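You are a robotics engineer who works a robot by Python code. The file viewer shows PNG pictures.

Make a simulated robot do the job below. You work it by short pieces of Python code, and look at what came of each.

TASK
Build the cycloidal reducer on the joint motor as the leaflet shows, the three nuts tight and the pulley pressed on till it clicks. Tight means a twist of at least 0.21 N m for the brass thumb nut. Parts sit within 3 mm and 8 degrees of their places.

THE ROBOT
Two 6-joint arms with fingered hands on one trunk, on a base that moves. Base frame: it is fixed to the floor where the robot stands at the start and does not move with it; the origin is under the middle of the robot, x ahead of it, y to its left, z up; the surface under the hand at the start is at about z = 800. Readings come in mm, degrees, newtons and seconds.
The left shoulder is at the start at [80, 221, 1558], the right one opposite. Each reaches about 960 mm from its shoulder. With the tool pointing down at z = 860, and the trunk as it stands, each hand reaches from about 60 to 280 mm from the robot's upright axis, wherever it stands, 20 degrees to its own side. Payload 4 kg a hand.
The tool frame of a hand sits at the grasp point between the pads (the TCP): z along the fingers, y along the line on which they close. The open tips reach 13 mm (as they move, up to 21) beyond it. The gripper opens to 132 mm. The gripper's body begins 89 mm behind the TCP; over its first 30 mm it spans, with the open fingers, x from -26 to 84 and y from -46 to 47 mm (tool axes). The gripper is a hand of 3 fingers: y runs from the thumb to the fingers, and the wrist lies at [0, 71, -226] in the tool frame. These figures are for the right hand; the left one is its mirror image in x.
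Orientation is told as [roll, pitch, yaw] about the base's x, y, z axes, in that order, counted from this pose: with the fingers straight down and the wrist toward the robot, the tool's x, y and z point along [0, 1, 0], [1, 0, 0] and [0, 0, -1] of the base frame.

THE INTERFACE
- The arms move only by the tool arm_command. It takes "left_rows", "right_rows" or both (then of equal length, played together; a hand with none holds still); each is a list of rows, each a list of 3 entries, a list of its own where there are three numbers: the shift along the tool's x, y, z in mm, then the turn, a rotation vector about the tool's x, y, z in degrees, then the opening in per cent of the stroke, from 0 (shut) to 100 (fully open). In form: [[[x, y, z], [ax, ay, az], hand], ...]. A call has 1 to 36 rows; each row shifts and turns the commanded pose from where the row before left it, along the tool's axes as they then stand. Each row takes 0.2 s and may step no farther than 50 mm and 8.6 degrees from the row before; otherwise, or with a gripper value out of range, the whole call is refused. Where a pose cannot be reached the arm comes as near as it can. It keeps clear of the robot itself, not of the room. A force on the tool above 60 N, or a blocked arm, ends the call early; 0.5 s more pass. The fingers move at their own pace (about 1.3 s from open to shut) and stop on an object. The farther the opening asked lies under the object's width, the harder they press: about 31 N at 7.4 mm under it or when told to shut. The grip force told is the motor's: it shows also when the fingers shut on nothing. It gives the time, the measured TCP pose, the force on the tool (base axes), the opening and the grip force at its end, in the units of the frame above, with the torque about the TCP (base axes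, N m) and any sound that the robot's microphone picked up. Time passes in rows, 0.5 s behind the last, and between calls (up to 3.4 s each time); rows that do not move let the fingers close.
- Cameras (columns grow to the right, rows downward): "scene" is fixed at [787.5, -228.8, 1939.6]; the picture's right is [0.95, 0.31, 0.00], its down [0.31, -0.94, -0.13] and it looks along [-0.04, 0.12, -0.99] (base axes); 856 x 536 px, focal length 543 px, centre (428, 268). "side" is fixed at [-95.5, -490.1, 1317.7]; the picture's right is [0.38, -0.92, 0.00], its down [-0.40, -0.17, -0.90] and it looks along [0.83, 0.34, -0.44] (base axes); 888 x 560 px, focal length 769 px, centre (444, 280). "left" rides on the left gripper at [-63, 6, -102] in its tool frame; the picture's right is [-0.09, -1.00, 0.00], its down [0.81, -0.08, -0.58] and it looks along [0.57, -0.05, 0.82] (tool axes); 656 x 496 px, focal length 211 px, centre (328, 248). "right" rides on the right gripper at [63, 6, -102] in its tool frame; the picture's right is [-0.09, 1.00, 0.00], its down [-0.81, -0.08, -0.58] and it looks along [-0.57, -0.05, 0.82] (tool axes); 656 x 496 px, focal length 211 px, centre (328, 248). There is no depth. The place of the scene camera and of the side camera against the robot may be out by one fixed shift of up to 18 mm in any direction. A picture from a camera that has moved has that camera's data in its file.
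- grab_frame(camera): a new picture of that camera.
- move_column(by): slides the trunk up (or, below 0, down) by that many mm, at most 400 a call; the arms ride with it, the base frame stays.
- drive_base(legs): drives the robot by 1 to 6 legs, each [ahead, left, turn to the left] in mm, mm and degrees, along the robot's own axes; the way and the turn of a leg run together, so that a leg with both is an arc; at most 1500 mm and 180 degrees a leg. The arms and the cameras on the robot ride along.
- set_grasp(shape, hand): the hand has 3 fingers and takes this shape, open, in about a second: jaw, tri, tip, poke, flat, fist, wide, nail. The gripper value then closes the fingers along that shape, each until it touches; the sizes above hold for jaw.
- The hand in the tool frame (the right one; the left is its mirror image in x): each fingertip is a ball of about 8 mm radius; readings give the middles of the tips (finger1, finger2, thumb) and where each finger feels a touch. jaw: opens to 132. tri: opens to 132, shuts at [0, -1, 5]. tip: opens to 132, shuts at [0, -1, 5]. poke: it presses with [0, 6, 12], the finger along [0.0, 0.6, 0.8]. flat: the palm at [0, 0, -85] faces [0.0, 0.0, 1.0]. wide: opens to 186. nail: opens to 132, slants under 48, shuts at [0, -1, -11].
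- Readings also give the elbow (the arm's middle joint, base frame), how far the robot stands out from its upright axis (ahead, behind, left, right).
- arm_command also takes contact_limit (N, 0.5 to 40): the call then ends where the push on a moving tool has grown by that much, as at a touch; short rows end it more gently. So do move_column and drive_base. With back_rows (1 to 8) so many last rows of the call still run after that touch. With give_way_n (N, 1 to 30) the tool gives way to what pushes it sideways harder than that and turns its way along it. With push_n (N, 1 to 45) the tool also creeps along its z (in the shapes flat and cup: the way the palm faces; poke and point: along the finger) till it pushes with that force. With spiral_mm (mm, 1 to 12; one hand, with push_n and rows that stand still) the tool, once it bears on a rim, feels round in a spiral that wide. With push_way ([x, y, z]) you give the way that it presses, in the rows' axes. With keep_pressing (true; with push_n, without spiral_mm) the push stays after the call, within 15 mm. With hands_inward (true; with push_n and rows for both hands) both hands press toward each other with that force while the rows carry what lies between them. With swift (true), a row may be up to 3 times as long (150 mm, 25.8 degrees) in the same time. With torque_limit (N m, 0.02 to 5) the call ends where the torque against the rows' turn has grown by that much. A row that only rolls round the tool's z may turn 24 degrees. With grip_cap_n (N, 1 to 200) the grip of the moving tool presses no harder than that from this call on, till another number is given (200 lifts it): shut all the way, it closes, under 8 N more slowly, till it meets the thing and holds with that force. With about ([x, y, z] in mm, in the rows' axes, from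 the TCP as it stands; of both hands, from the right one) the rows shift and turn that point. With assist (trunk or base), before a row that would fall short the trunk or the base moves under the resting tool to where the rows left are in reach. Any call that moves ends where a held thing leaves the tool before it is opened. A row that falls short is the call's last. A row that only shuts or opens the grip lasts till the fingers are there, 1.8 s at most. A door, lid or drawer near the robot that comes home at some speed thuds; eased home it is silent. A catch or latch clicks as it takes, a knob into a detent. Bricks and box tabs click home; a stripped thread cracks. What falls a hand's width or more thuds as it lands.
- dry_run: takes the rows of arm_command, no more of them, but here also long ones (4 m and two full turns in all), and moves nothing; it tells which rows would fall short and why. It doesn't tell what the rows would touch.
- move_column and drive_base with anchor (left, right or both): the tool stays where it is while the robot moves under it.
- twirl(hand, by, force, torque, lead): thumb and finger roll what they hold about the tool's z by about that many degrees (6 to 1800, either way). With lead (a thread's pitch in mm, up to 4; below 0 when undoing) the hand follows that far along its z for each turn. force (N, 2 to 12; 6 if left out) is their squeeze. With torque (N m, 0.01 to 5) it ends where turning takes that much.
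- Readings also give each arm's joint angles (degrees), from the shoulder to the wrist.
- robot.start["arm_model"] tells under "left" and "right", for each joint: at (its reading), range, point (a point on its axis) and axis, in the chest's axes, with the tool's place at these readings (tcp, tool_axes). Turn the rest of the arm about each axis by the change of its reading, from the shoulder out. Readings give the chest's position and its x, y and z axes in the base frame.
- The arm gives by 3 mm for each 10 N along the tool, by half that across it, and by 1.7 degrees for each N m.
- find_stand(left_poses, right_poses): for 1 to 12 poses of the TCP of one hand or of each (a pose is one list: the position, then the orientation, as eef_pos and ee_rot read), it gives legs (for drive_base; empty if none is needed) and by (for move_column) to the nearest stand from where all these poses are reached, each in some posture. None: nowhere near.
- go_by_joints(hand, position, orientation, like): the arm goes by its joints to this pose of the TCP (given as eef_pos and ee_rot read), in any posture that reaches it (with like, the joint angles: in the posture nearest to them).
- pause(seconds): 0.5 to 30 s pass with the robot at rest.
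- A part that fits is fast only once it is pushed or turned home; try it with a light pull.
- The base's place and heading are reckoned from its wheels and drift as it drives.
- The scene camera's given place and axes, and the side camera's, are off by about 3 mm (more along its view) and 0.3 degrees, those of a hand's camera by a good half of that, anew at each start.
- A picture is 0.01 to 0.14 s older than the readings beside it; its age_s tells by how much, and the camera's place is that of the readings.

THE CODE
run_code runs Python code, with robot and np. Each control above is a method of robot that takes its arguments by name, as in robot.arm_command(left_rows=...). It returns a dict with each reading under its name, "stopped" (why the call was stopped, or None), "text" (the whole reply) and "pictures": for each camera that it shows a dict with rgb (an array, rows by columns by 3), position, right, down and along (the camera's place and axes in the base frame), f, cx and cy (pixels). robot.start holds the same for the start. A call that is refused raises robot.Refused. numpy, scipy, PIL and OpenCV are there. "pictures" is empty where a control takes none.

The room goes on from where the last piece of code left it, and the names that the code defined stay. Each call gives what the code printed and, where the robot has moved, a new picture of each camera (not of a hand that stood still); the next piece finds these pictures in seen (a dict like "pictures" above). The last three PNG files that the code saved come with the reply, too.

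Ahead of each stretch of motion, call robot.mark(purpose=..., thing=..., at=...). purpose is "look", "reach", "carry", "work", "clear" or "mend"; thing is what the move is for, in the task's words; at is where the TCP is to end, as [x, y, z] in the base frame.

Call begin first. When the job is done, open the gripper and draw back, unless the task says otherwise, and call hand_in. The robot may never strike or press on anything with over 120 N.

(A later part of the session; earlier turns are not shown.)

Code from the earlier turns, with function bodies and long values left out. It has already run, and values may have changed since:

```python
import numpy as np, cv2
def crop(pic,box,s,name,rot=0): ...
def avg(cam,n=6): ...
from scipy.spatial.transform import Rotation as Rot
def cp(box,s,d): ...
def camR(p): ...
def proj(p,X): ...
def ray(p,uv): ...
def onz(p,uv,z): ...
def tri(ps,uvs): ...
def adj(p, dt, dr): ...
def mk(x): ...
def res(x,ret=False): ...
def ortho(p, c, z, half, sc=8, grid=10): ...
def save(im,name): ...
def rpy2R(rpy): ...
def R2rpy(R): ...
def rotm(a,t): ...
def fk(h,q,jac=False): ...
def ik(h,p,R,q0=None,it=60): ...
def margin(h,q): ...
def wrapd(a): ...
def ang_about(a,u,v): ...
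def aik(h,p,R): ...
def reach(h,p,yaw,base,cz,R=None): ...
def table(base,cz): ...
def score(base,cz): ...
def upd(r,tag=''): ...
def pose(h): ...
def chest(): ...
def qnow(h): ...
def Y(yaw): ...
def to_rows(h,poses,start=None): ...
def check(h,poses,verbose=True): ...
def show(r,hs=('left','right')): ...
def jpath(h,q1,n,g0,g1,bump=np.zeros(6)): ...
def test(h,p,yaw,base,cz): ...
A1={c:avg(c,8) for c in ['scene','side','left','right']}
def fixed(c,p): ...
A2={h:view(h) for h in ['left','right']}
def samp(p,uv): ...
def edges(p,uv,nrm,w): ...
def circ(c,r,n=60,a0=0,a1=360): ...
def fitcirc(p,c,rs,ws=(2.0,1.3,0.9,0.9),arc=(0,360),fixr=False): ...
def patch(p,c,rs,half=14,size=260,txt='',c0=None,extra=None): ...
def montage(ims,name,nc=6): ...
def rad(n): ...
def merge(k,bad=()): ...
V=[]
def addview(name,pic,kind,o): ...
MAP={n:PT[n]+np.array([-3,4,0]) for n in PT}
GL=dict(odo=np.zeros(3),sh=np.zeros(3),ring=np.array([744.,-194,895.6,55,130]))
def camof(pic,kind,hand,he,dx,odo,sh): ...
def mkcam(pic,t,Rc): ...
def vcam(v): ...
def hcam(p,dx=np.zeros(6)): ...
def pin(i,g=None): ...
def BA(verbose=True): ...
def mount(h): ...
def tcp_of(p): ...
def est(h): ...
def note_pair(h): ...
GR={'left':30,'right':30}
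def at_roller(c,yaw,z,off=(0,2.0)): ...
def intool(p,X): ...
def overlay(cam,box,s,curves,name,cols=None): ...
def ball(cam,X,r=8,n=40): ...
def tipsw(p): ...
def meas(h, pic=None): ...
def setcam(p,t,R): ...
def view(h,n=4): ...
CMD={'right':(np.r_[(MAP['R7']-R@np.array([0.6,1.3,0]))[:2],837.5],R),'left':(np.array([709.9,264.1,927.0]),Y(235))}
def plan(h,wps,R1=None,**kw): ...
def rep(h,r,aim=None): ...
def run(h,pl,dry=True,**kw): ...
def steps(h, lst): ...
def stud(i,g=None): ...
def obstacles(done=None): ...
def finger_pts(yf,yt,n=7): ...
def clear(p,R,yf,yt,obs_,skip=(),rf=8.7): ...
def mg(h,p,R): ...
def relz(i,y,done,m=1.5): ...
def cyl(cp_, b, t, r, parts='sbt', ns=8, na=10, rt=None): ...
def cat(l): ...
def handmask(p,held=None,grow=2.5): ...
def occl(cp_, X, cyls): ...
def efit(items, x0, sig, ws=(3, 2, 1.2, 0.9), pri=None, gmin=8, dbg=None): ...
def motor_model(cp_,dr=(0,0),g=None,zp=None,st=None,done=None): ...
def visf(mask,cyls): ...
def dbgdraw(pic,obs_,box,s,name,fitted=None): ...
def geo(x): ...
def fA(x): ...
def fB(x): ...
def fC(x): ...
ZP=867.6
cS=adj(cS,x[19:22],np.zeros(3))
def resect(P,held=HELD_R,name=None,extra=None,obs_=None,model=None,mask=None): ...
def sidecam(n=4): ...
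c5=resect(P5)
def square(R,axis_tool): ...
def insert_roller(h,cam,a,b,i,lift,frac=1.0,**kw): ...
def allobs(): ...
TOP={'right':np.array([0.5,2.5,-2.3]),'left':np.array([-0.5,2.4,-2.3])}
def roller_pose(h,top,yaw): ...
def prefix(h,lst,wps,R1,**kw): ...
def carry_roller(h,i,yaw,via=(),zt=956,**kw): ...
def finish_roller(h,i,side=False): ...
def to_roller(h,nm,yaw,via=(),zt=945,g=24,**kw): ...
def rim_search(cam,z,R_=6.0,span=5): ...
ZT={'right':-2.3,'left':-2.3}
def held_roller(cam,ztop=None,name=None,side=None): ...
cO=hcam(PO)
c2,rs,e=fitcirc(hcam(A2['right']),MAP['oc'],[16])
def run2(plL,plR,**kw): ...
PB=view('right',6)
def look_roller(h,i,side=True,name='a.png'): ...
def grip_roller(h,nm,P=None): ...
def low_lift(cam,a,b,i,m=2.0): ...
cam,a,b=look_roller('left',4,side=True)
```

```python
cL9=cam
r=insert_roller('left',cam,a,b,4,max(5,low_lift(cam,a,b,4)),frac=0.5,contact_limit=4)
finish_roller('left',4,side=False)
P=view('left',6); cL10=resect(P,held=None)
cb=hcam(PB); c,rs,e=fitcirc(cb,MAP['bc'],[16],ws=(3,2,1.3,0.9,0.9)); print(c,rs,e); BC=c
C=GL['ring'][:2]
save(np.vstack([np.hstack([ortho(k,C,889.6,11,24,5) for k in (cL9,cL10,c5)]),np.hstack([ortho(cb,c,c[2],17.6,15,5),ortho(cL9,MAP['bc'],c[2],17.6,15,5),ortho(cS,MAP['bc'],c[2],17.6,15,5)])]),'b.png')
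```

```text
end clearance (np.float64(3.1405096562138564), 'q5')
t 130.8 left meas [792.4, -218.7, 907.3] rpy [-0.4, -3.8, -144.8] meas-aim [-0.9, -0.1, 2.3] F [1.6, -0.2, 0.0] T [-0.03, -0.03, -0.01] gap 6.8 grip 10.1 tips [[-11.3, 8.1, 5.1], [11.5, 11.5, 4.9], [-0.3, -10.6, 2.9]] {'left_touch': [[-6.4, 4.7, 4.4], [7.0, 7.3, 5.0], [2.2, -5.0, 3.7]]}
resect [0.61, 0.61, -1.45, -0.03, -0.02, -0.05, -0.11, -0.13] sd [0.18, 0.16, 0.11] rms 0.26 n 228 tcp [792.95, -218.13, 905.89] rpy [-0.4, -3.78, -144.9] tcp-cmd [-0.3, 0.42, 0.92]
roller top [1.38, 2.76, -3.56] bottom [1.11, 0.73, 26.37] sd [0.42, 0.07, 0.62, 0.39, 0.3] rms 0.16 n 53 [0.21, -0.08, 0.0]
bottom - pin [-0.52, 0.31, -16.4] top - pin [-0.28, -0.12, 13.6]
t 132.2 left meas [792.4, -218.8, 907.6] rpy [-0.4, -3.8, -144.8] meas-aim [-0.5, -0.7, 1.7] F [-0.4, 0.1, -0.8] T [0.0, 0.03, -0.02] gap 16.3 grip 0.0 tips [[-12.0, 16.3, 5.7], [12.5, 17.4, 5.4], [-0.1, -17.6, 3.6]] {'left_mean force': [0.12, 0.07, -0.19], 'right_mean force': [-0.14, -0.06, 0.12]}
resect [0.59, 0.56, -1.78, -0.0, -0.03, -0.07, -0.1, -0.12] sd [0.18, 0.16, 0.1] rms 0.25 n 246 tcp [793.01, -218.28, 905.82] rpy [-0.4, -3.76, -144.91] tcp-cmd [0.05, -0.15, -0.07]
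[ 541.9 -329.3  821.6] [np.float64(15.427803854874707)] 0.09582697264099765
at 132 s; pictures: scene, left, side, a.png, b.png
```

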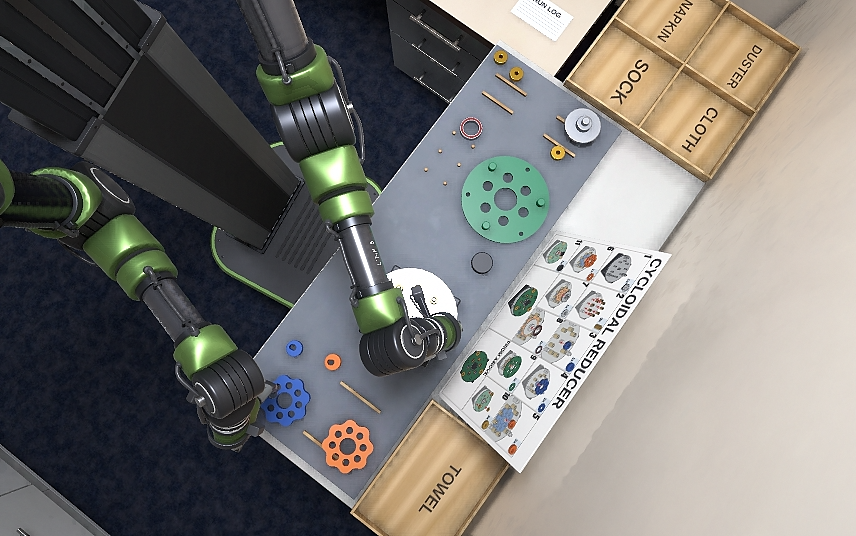

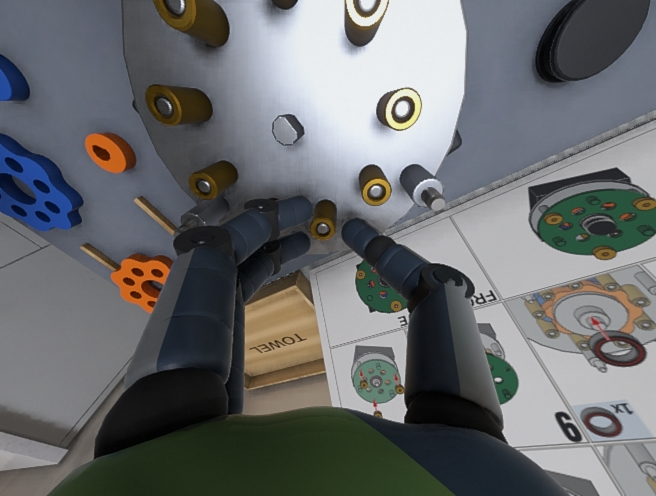

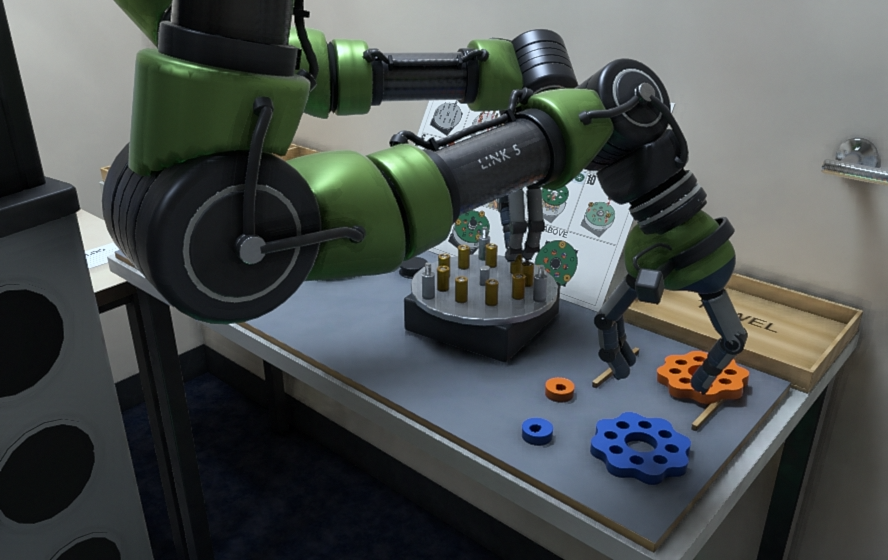

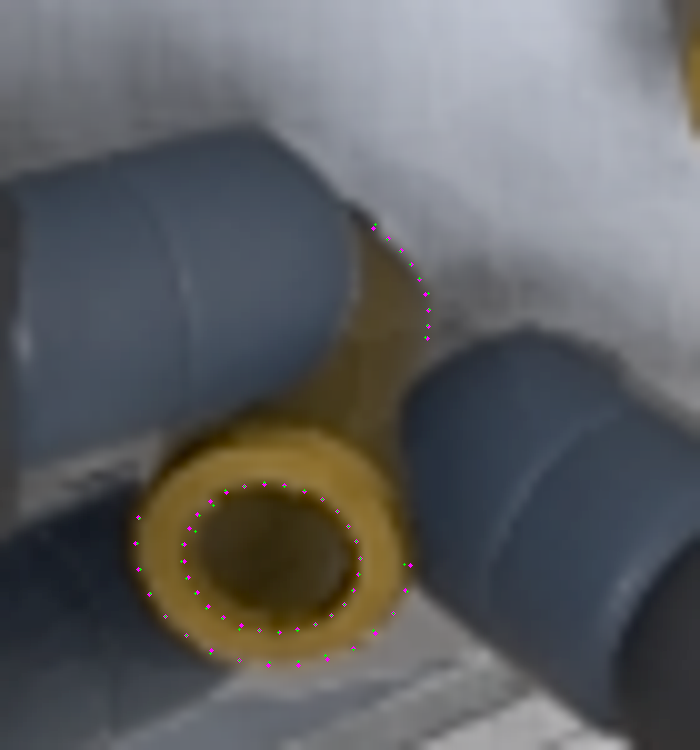

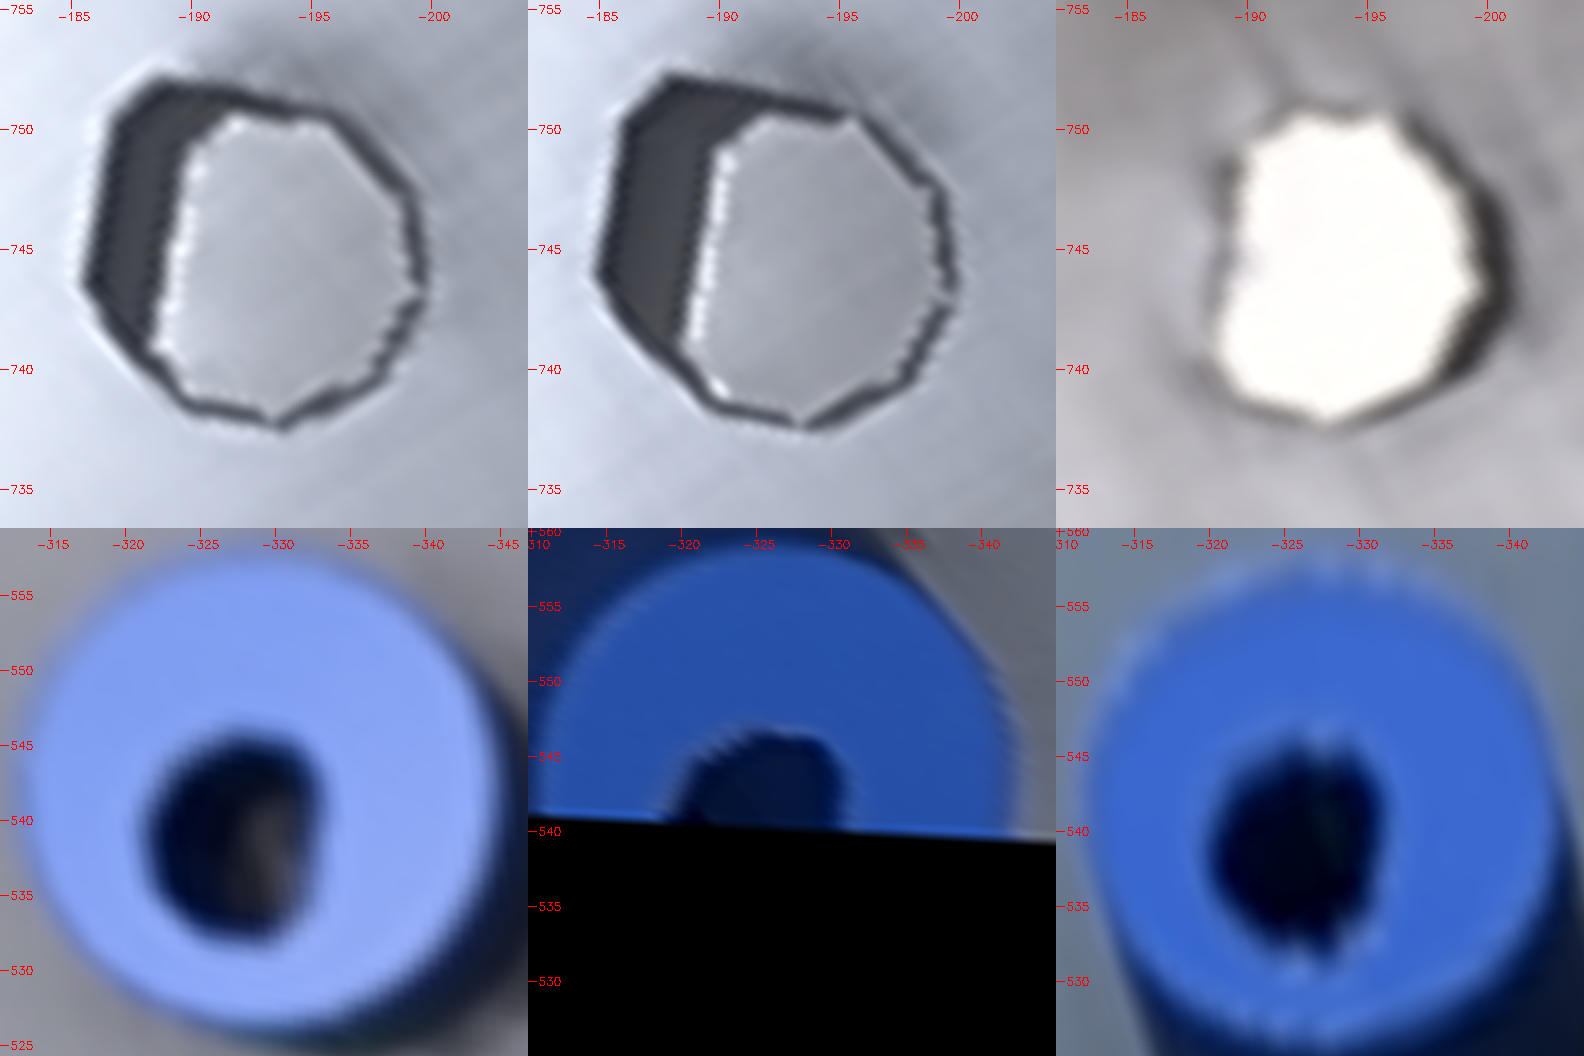

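```python
def tilt_pose(yaw,deg): return square(Y(yaw),np.array([0,-np.tan(np.radians(deg)),1]))
CMD['left']=(cL10['tcp'][0]+[0.3,-0.3,0.3],CMD['left'][1]); p0=CMD['left'][0]
plL=plan('left',[np.r_[p0[:2],945],[945,285,945]],Y(232),g=40,g_win=(0.3,0.8),fillet=[18],vmax=240)
Rr=tilt_pose(85,1.8); ctr=np.r_[(BC[:2]+MAP['bc'][:2])/2,818.9]; p=ctr-Rr@np.array([0,1.1,4.8])
CMD['right']=(0.5*(CMD['right'][0]+PB['tcp'][0]+[0,0,0.3]),CMD['right'][1])
print(p,mg('right',p,Rr))
plR=plan('right',[np.r_[p[:2],905],p+[0,0,1.5]],Rr,g=36,fillet=[60],n=len(plL[0]))
robot.mark(purpose='reach',thing='blue cam',at=p.tolist())
r=run2(plL,plR)
P=view('right',6); PBC=P; cam=hcam(P)
c,rs,e=fitcirc(cam,np.r_[ctr[:2],821.7],[15.7],ws=(4,3,2,1.3,0.9,0.9)); print(c,rs,e,'in tool',intool(P,c))
save(ortho(cam,c,c[2],20,20,5),'a.png')
PC=view('left',6); crop(PC,(220,100,440,300),6,'b.png')
```

```text
[ 542.2 -329.6  823.7] 32.036231138278936
t 137.0 left meas [943.7, 285.0, 944.1] rpy [0.2, -0.3, -128.2] meas-aim [-1.3, -0.0, -0.9] F [0.7, 0.1, 0.4] T [0.01, -0.01, 0.01] gap 51.6 grip 0.1 tips [[-12.5, 33.9, 5.5], [11.6, 34.8, 5.4], [0.6, -35.2, 3.7]] {'right_touch': [None, None, [-0.5, -36.7, 14.5]]}
t 137.0 right meas [543.3, -331.2, 826.8] rpy [0.1, -1.1, 85.0] meas-aim [1.2, -1.6, 1.7] F [-1.2, -2.8, 6.0] T [-0.25, 0.06, -0.07] gap 49.0 grip 0.1 tips [[11.7, 31.9, 5.1], [-12.4, 31.9, 5.6], [-0.2, -34.3, 3.9]] {'right_touch': [None, None, [-0.5, -36.7, 14.5]]}
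[ 541.8 -328.6  821.7] [np.float64(15.74114768368766)] 0.09756208503704089 in tool [1.8 2.3 5.2]
at 137 s; pictures: scene, right, left, side, a.png, b.png
```

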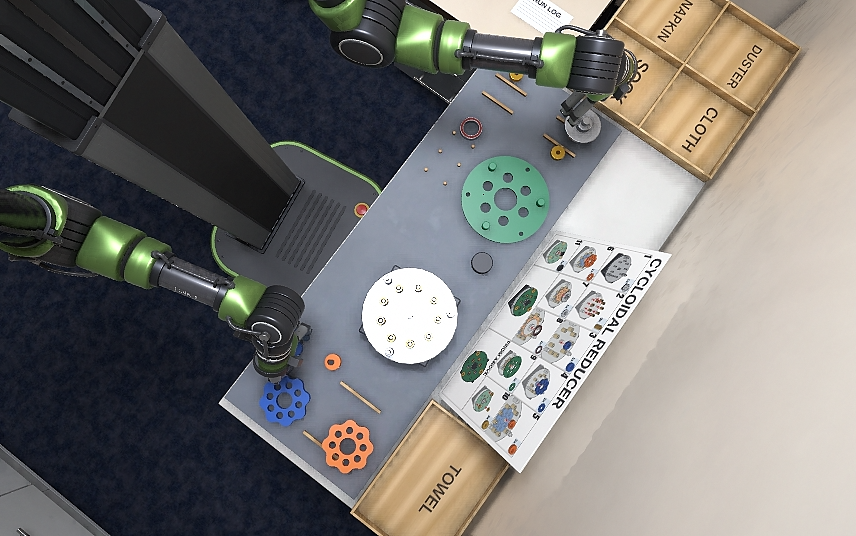

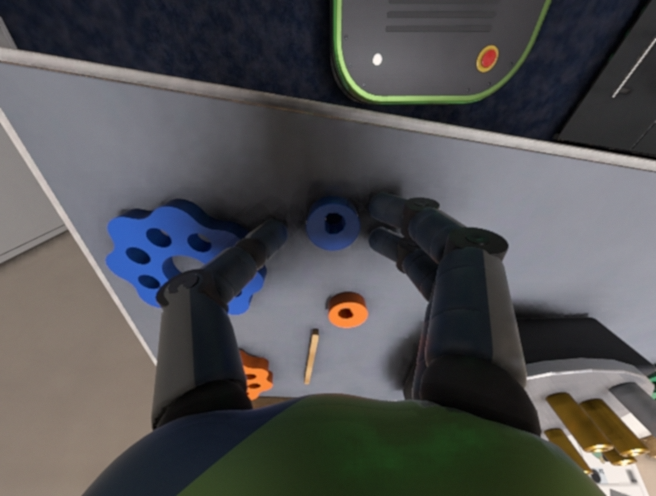

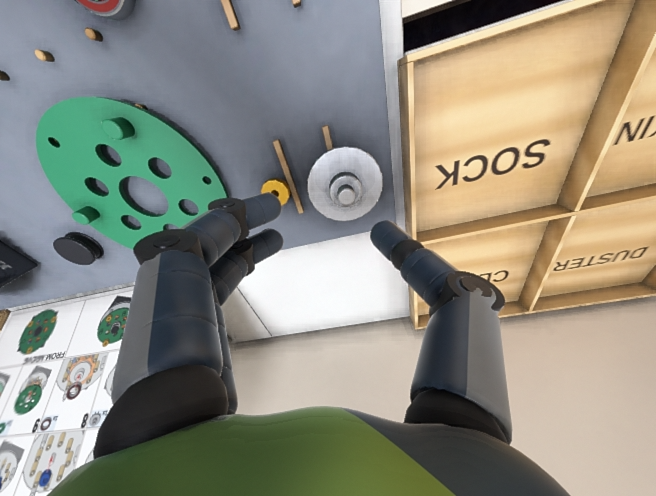

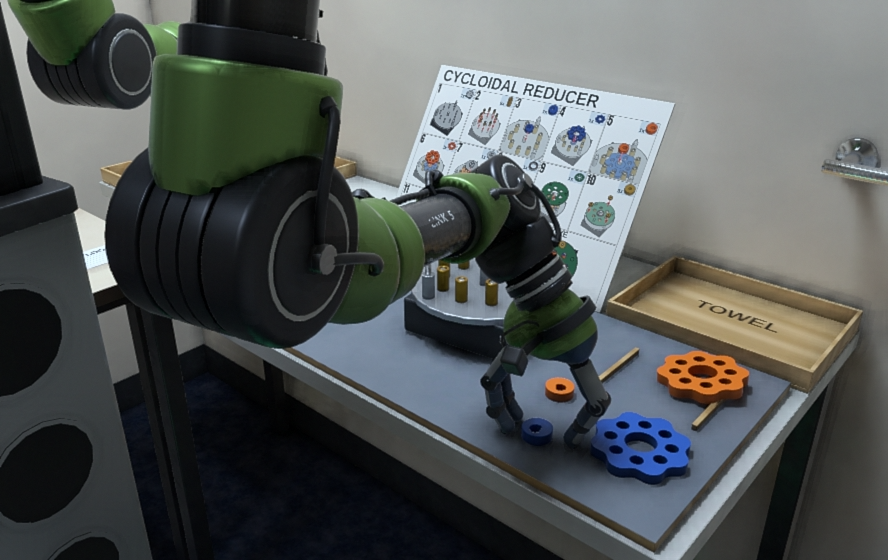

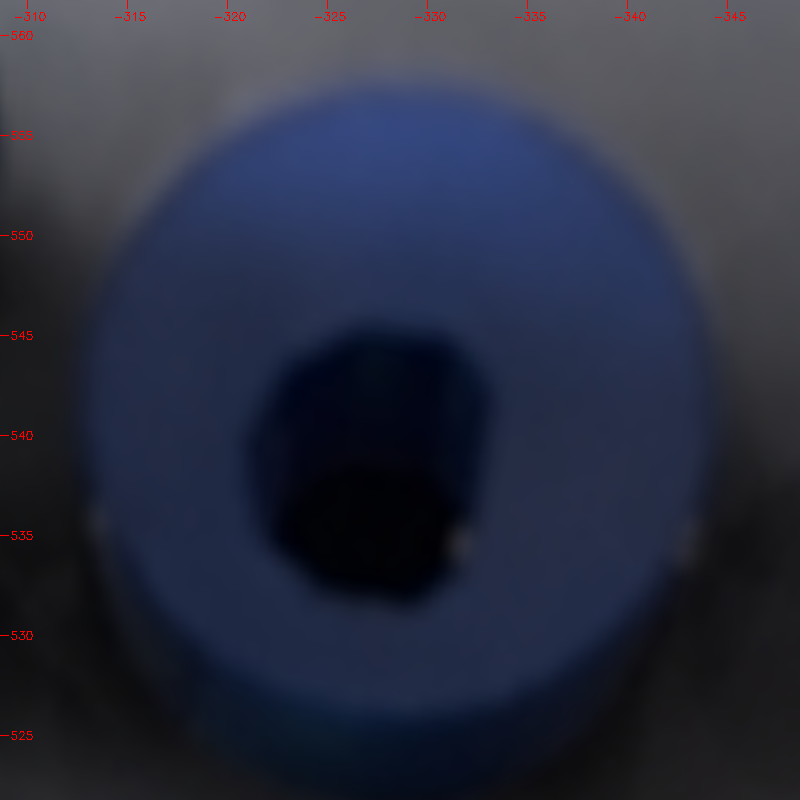

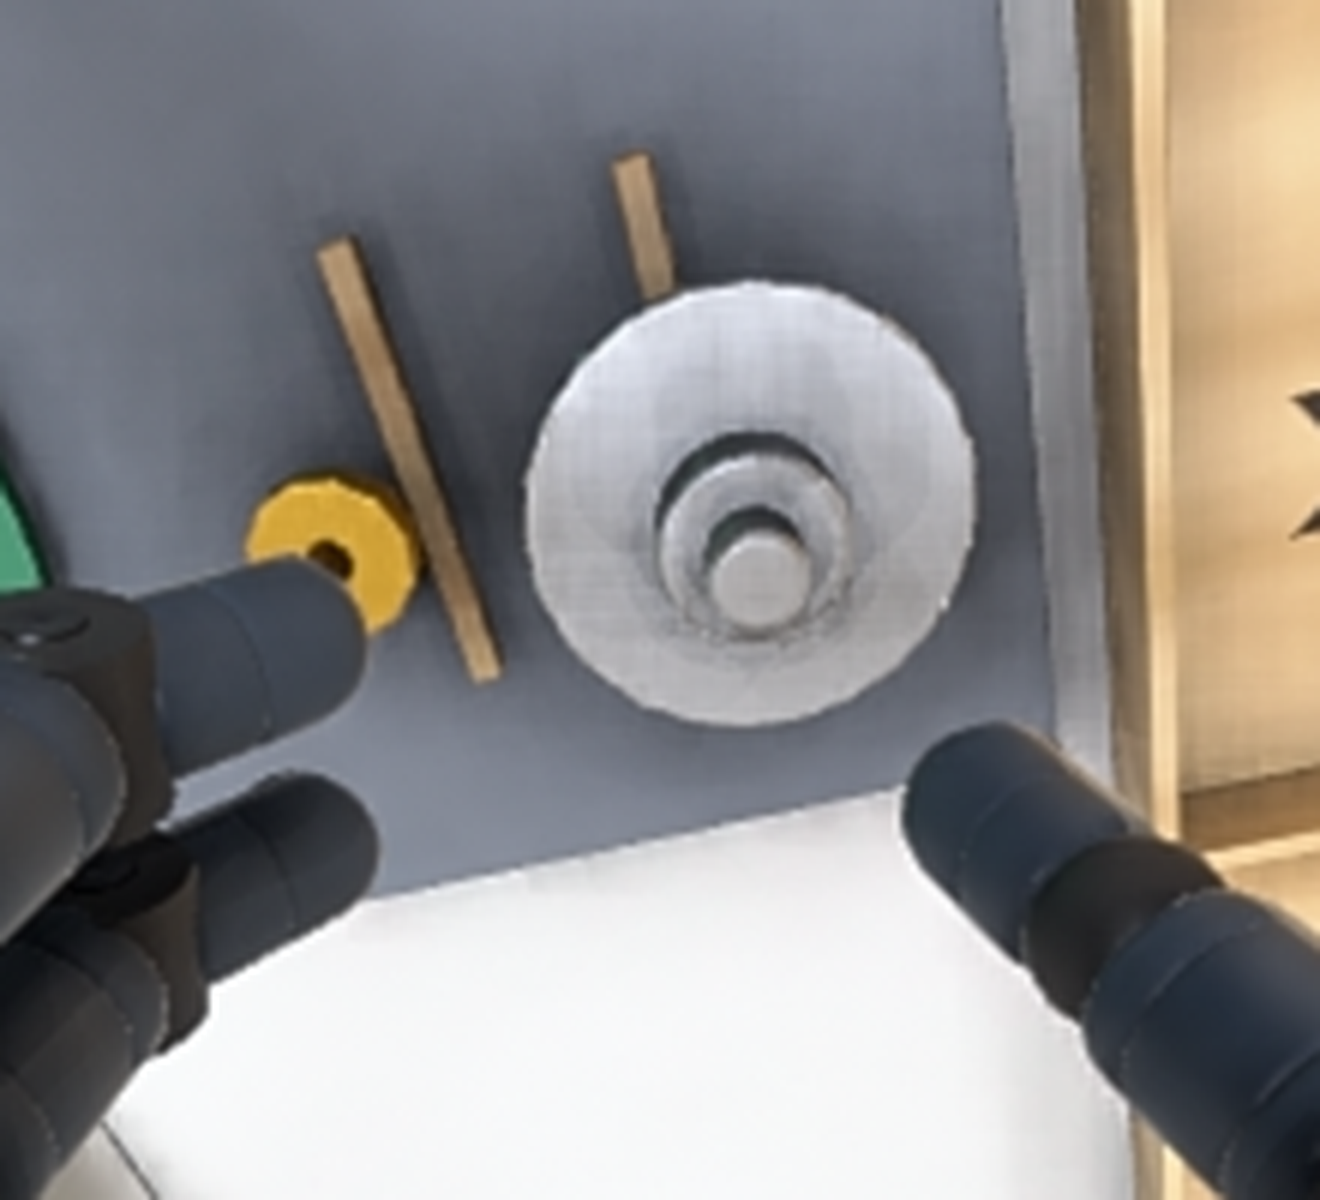

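```python
def arc(c,ax,r,n=24,a0=0,a1=360,ref=(1,0,0)):
    ax=np.asarray(ax,float); ax=ax/np.linalg.norm(ax); u=np.array(ref,float); u=u-ax*(ax@u); u/=np.linalg.norm(u); w=np.cross(ax,u)
    a=np.radians(np.linspace(a0,a1,n,endpoint=(a1-a0)<360))[:,None]
    return c+r*(np.cos(a)*u+np.sin(a)*w),-np.sin(a)*u+np.cos(a)*w
S1=dict(cS); S1['rgb']=A1['side']['rgb']; SC=vcam([v for v in V if v['name']=='scene'][0]); SC['rgb']=A1['scene']['rgb']
for nm,r0,h0,z0 in [('bc',15.8,12,821.7),('oc',15.8,12,821.7),('R7',7.9,30,839.8),('R8',7.9,30,839.8),('brg',23.5,10,821.7)]:
    def f(x):
        t=np.r_[MAP[nm][:2]+x[:2],z0]; return (S1,*cyl(S1['position'],t-[0,0,h0+x[2]],t,r0+x[3],'sbt',6,20))
    x,sx,e,n=efit([(S1,f,None)],np.zeros(4),[3,3,3,1],ws=(2,1.5,1,0.8)); print(nm,'h %.2f r %.2f'%(h0+x[2],r0+x[3]),x[:2],sx[2],e)
# seated rollers' tops in the left picture
def f(x):
    return (cL10,*cat([arc(np.r_[pin(i)[:2],897.6+x[0]],(0,0,1),4.75+x[1],20) for i in (2,3,6,7,1,8)]))
print(efit([(cL10,f,None)],np.zeros(2),[3,.5]))
def hole_poly(th,dr=0.,df=0.,n=3):
    # D hole in cam axes: flat's normal at angle th, centred on the shaft axis
    a=np.radians(np.r_[np.linspace(52,308,22)]); X=np.stack([np.cos(a),np.sin(a)],-1)*(6.9+dr); T=np.stack([-np.sin(a),np.cos(a)],-1)
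    s=np.linspace(-3.4,3.4,10); X=np.vstack([X,np.stack([0*s+4.7+df,s],-1)]); T=np.vstack([T,np.tile([0,1.],(10,1))])
    c,s_=np.cos(np.radians(th)),np.sin(np.radians(th)); M=np.array([[c,-s_],[s_,c]]); return X@M.T,T@M.T
def z3(a): return np.c_[a,np.zeros(len(a))]
def fit_cam_flat(cam,c0,th0,sg):
    def f(x):
        c=np.r_[c0[:2]+x[:2],c0[2]]; th=th0+x[2]; e=np.radians(th+sg*90); hc=c-(3.3+x[3])*np.array([np.cos(e),np.sin(e),0]); X,T=hole_poly(th,x[4],x[5])
        return (cam,*cat([arc(c,(0,0,1),15.8+x[6],60),(hc+z3(X),z3(T))]))
    dbg=[]; x,sx,e,n=efit([(cam,f,None)],np.zeros(7),[3,3,10,.5,.5,.5,.5],ws=(2,1.5,1,0.8),dbg=dbg,gmin=4)
    print('flat %.1f +-%.1f'%(th0+x[2],sx[2]),'ecc %.2f'%(3.3+x[3]),np.round(x[4:],2).tolist(),'rms %.2f'%e,n); return th0+x[2]
fit_cam_flat(cam,c,260,1); fit_cam_flat(cb,BC,260,1)
co,_,_=fitcirc(cO,MAP['oc']+[-0.6,-1.8,0],[16]); fit_cam_flat(cO,co,103,-1); fit_cam_flat(hcam(A2['right']),c2,103,-1)
```

```text
bc h 11.33 r 15.79 [-1.3 -0.3] 0.34374576726830935 0.09564331289833684
oc h 12.47 r 15.71 [0.1 0.2] 0.3409028783866039 0.07689369492854965
R7 h 26.93 r 7.72 [-4.2 -1.6] 0.3745708426941416 0.10588495876063211
R8 h 26.81 r 7.72 [-4.3 -1.4] 0.3865267233400421 0.13164287144100595
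brg h 9.97 r 23.43 [-1.2 -0.4] 1.1593624564154046 0.11520947796908475
(array([0.1, 0.2]), array([0.1, 0. ]), np.float64(0.2558607381715531), 85)
flat 255.1 +-2.0 ecc 3.37 [-0.12, -0.07, -0.06] rms 0.11 91
flat 256.1 +-2.5 ecc 3.39 [-0.12, -0.22, -0.37] rms 0.10 92
flat 104.8 +-1.4 ecc 3.48 [-0.03, -0.1, 0.07] rms 0.09 92
flat 105.7 +-2.0 ecc 3.58 [-0.14, -0.33, 0.29] rms 0.08 92
at 137 s; pictures: none, as the robot has not moved
```

```python
p,R=CMD['right']; d=R@np.array([2.0,1.2,0]); d[2]=1.6
r=run('right',steps('right',[(p+d,None,33),(None,None,0),(None,None,0)]),grip_cap_n=7)
def held_cam(cam,P,sg,x0,name='a.png',side=None,zs=0.6):
    # x0: centre of the top face in the tool frame and the flat's angle about the tool's -z
    t,R=cam['tcp']; m=handmask(P,None,0.3); x0=np.array(x0,float)
    def frame(x):
        Q=Rot.from_rotvec(np.radians([x[3],x[4],0])).as_matrix()@np.diag([1,-1,-1.]); return x0[:3]+x[:3],Q
    def geom(x):
        c,Q=frame(x); th=x0[3]+x[5]; e=np.radians(th+sg*90); return c,Q,th,-3.47*np.array([np.cos(e),np.sin(e),0])
    def f(x):
        c,Q,th,hc=geom(x); cw=t+R@c; Qw=R@Q; X,T=hole_poly(th,-0.08+x[6],-0.1+x[6])
        return (cam,*cat([(cw+(hc+z3(X))@Qw.T,z3(T)@Qw.T),arc(cw,Qw[:,2],15.75+x[7],60),cyl(cam['position'],cw-12*Qw[:,2],cw,15.75+x[7],'b',na=24)]))
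    def vis(c,X,uv):
        ok=m[uv[:,1].astype(int),uv[:,0].astype(int)]==0; ok[:32]=True; return ok
    items=[(cam,f,vis)]
    if side is not None:
        def g(x):
            c,Q,th,hc=geom(x); cw=t+R@c; Qw=R@Q; return (side,*cat([cyl(side['position'],cw-12*Qw[:,2],cw,15.75,'sbt',4,20)]))
        items.append((side,g,None))
    dbg=[]; x,sx,e,n=efit(items,np.zeros(8),[2,2,zs,4,4,6,.15,.12],ws=(3,2,1.5,1,0.8),dbg=dbg,gmin=4)
    c,Q,th,hc=geom(x); Qw=R@Q; fl=Qw@np.array([np.cos(np.radians(th)),np.sin(np.radians(th)),0])
    out=dict(c=c,Q=Q,th=th,hole=c+Q@(hc-[0,0,12]),flat=Q@np.array([np.cos(np.radians(th)),np.sin(np.radians(th)),0]),up=Q[:,2],x0=np.r_[c,th])
    print('cam top',np.round(c,2).tolist(),'tilt in tool',np.round(x[3:5],1).tolist(),'sd',np.round(sx[:6],2).tolist(),'rms %.2f n %d'%(e,n),'flat world %.1f'%np.degrees(np.arctan2(fl[1],fl[0])),'up world',np.round(np.degrees(Qw[:2,2]),1).tolist(),'hole bottom',np.round(t+R@out['hole'],2).tolist())
    if name:
        ims=[dbgdraw(cam,dbg[0],(288,175,378,265),9,None,f(x))]
        if side is not None:
            u,v=proj(side,t+R@c).astype(int); ims.append(dbgdraw(side,dbg[1],(u-27,v-25,u+27,v+29),15,None,g(x)))
        save(np.hstack(ims),name)
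    return out
def th_tool(R,worlddeg):
    v=np.diag([1,-1,-1.])@R.T@np.array([np.cos(np.radians(worlddeg)),np.sin(np.radians(worlddeg)),0]); return np.degrees(np.arctan2(v[1],v[0]))
P=view('right',6); cam=hcam(P)
hb=held_cam(cam,P,1,[0,1.1,4.2,th_tool(P['tcp'][1],255.5)])
crop(avg('side',3),(480,380,600,460),10,'b.png')
```

```text
t 138.3 right meas [540.0, -328.5, 825.8] rpy [0.1, -1.7, 85.1] meas-aim [-0.3, -0.3, -1.0] F [0.2, 0.9, 1.2] T [0.01, 0.01, 0.0] gap 31.1 grip 5.1 tips [[11.8, 21.1, 3.5], [-12.2, 22.7, 5.2], [-0.1, -21.9, 2.9]] {'left_mean force': [-0.31, 0.16, 0.26], 'right_mean force': [0.03, -0.02, 0.29], 'right_touch': [[7.0, 15.2, 3.6], [-8.1, 15.7, 3.9], [-1.5, -17.2, 6.0]]}
cam top [-0.74, 0.69, 4.07] tilt in tool [1.6, 0.6] sd [0.29, 0.1, 0.49, 0.83, 0.6, 1.61] rms 0.11 n 100 flat world -104.1 up world [0.7, -0.1] hole bottom [537.28, -326.91, 809.74]
at 138 s; pictures: scene, right, side, a.png, b.png
```

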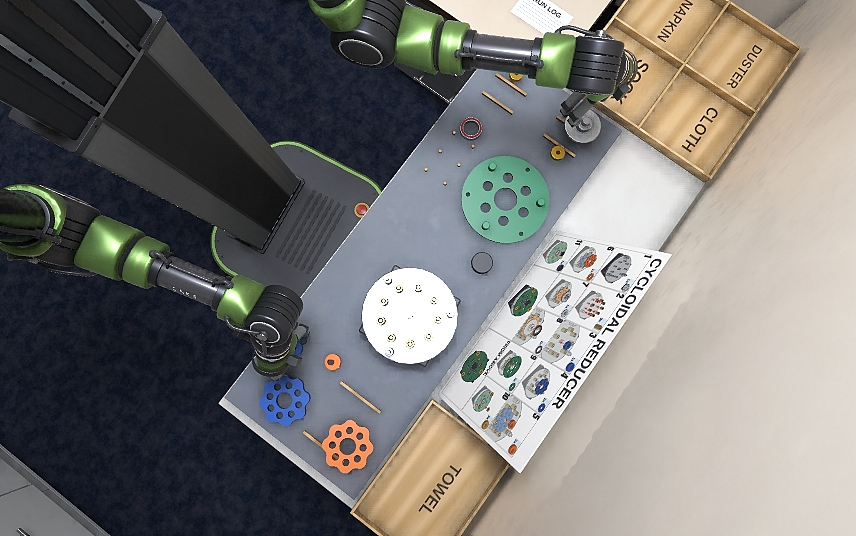

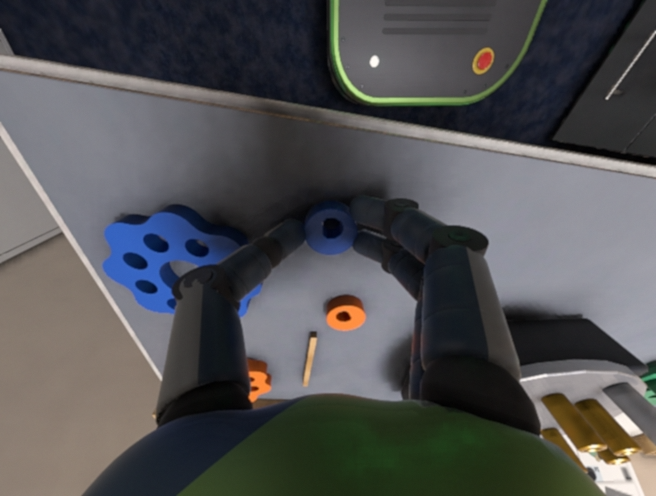

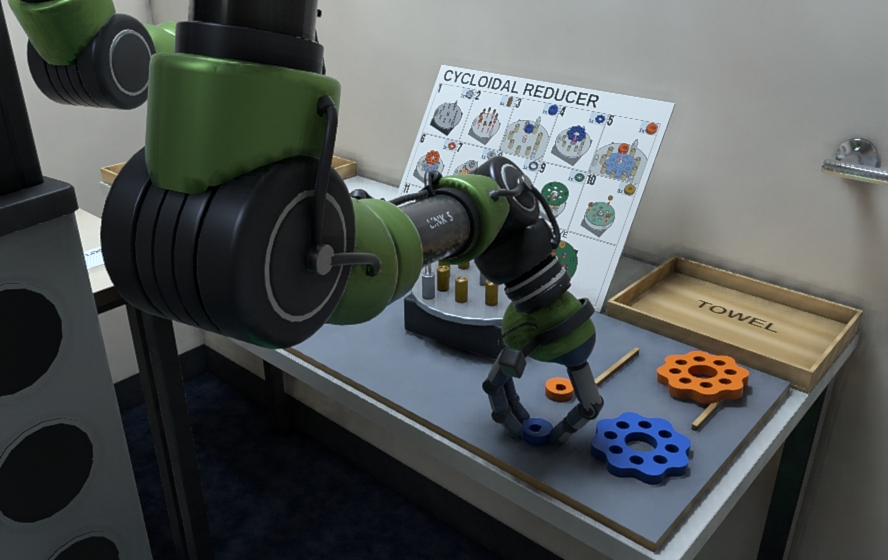

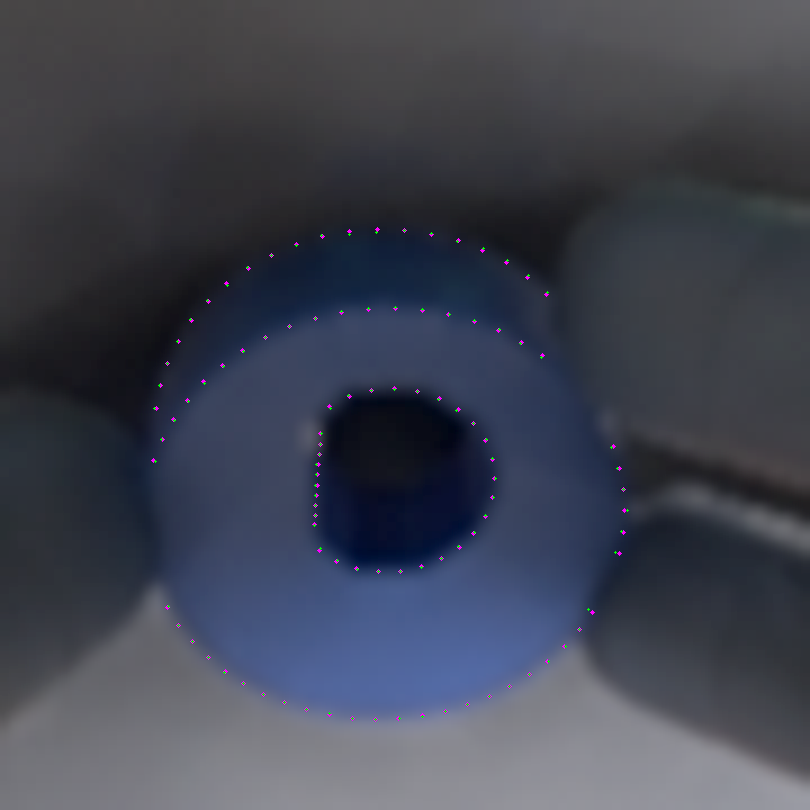

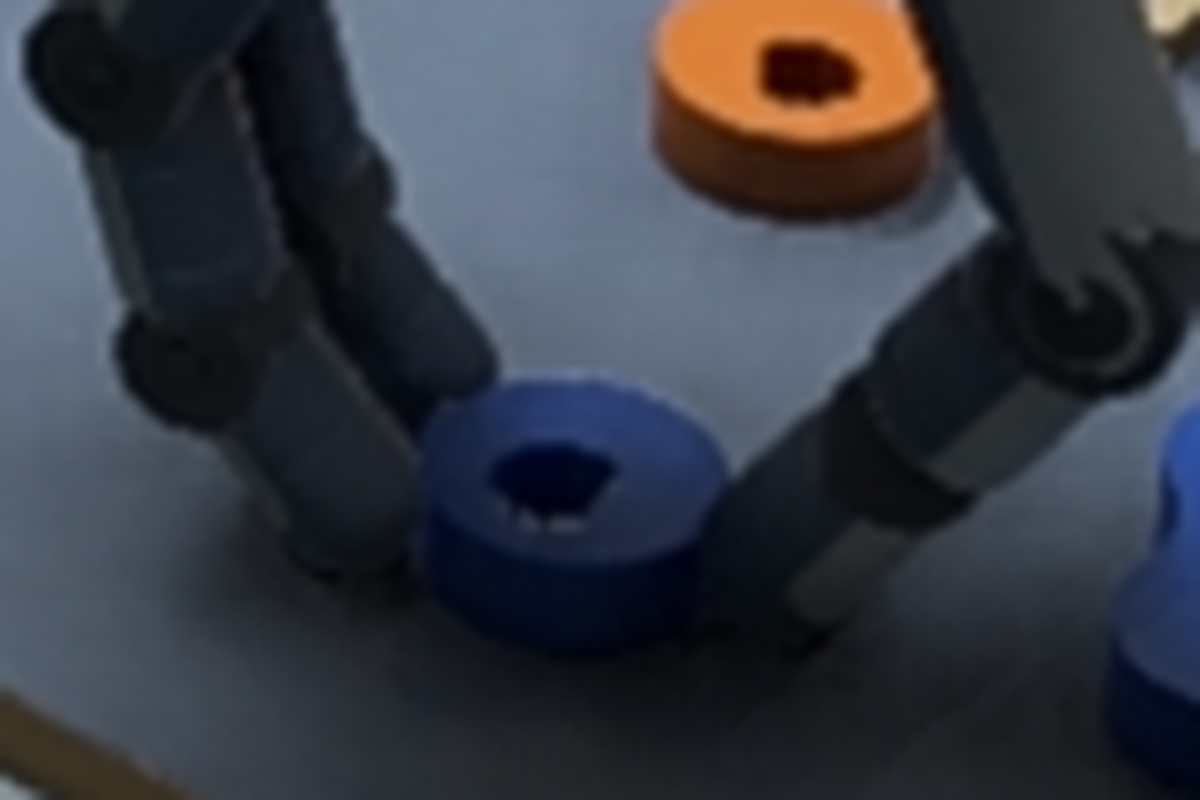

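```python
C=GL['ring'][:2].copy()
def cam_target(hb,zb,flat=80.0,R_guess=None,tilt_frac=1.0):
    # tool pose that puts the hole's lower mouth over the shaft at height zb, level, flat matched
    up=hb['up']; fl=hb['flat']; Bt=np.stack([fl,np.cross(up,fl),up],1)
    a=np.radians(flat); Bw=np.array([[np.cos(a),-np.sin(a),0],[np.sin(a),np.cos(a),0],[0,0,1.]])
    R=Bw@Bt.T; return np.r_[C,zb]-R@hb['hole'],R
p0,R=CMD['right']; CMD['right']=(0.5*(p0+P['tcp'][0]),R); p0=CMD['right'][0]
pe,Re=cam_target(hb,880); print(pe,R2rpy(Re))
robot.mark(purpose='carry',thing='blue cam',at=pe.tolist())
r=run('right',plan('right',[p0+[0,0,62]],acc=300))
P=view('right',6); cam=hcam(P); hb=held_cam(cam,P,1,hb['x0'])
def qof(h,p,R):
    c,M=chest(); return aik(h,M.T@(p-c),M.T@R)[0]
def swing(h,pB,RB,n,bump=np.zeros(6),start=None):
    c,M=chest(); pA,RA=start or CMD[h]; qA=qof(h,pA,RA); qB=qof(h,pB,RB); out=[]
    for i in range(1,n+1):
        u=i/n; s=0.55*u+0.45*u*u*(3-2*u); p,R=fk(h,qA+(qB-qA)*s+np.array(bump)*np.sin(np.pi*s)); out.append((c+M@p,M@R,GR[h]))
    out[-1]=(pB,RB,GR[h]); return out
ph,Rh=cam_target(hb,895); ps=swing('right',ph+[0,0,32],Rh,28,[0,0,0,0,-8,0])
for p,R,g in ps: print(p,R2rpy(R),'%.0f'%clear(p,R,21,-23,allobs(),['bc'])[0],'%.0f'%mg('right',p,R))
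```

```text
[ 741.8 -191.6  896. ] [ -0.6  -1.6 -90.7]
t 139.9 right meas [541.5, -328.2, 888.9] rpy [0.1, -1.7, 85.1] meas-aim [1.4, 0.2, 0.7] F [-0.5, -0.9, 0.7] T [0.01, -0.03, -0.02] gap 28.9 grip 4.6 tips [[11.8, 19.3, 4.1], [-11.9, 21.3, 5.7], [-0.1, -21.9, 2.9]] {'right_touch': [[6.4, 14.9, 3.7], [-7.3, 15.3, 5.3], [-0.1, -14.2, 3.7]]}
cam top [-0.49, 0.5, 4.51] tilt in tool [-0.2, -3.1] sd [0.28, 0.1, 0.47, 0.85, 0.58, 1.7] rms 0.14 n 91 flat world -103.1 up world [-3.1, -1.6] hole bottom [539.32, -326.48, 872.29]
[ 549.2 -322.4  886.8] [-2.1 -3.5 81.6] 60 23
[ 559.6 -316.   885.6] [-4.2 -5.6 77.7] 62 22
[ 571.2 -309.4  884.8] [-6.2 -8.  73.3] 62 22
[ 583.7 -302.8  884.6] [ -8.1 -10.8  68.5] 55 21
[ 596.9 -296.6  885. ] [ -9.6 -13.8  63.2] 49 20
[ 610.5 -290.9  886. ] [-10.7 -16.9  57.5] 40 19
[ 624.2 -285.9  887.6] [-11.4 -20.2  51.2] 32 18
[ 637.9 -281.7  889.6] [-11.4 -23.4  44.5] 23 17
[ 651.3 -278.3  892. ] [-10.8 -26.4  37.1] 19 16
[ 664.  -275.6  894.6] [ -9.5 -29.1  29.3] 19 15
[ 676.  -273.7  897.3] [ -7.5 -31.4  20.8] 11 14
[ 687.1 -272.1  900. ] [ -5.  -33.1  11.9] 5 13
[ 697.2 -270.9  902.6] [ -2.1 -34.1   2.7] 2 13
[ 706.1 -269.6  905.1] [  1.1 -34.4  -6.7] -2 13
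[ 713.9 -268.2  907.4] [  4.2 -34.  -16. ] -2 12
[ 720.6 -266.3  909.5] [  7.2 -32.8 -25.1] 3 12
[ 726.1 -263.7  911.5] [  9.6 -30.9 -33.7] -0 12
[ 730.7 -260.4  913.5] [ 11.5 -28.5 -41.7] -8 13
[ 734.2 -256.1  915.5] [ 12.8 -25.6 -49.2] -5 13
[ 737.  -250.9  917.5] [ 13.5 -22.5 -56. ] -1 13
[ 738.9 -244.8  919.8] [ 13.5 -19.2 -62.2] -2 14
[ 740.3 -237.9  922.4] [ 12.9 -15.8 -67.8] 1 14
[ 741.2 -230.4  925.3] [ 11.9 -12.5 -73. ] 6 15
[ 741.6 -222.4  928.6] [ 10.5  -9.4 -77.6] 12 16
[ 741.8 -214.3  932.1] [  8.8  -6.5 -81.8] 18 16
[ 741.7 -206.4  935.9] [  6.9  -3.9 -85.6] 25 17
[ 741.5 -198.9  939.7] [  5.   -1.7 -88.9] 31 17
[ 741.2 -192.   943.5] [  3.1   0.2 -91.8] 38 17
at 140 s; pictures: scene, right, side, a.png
```

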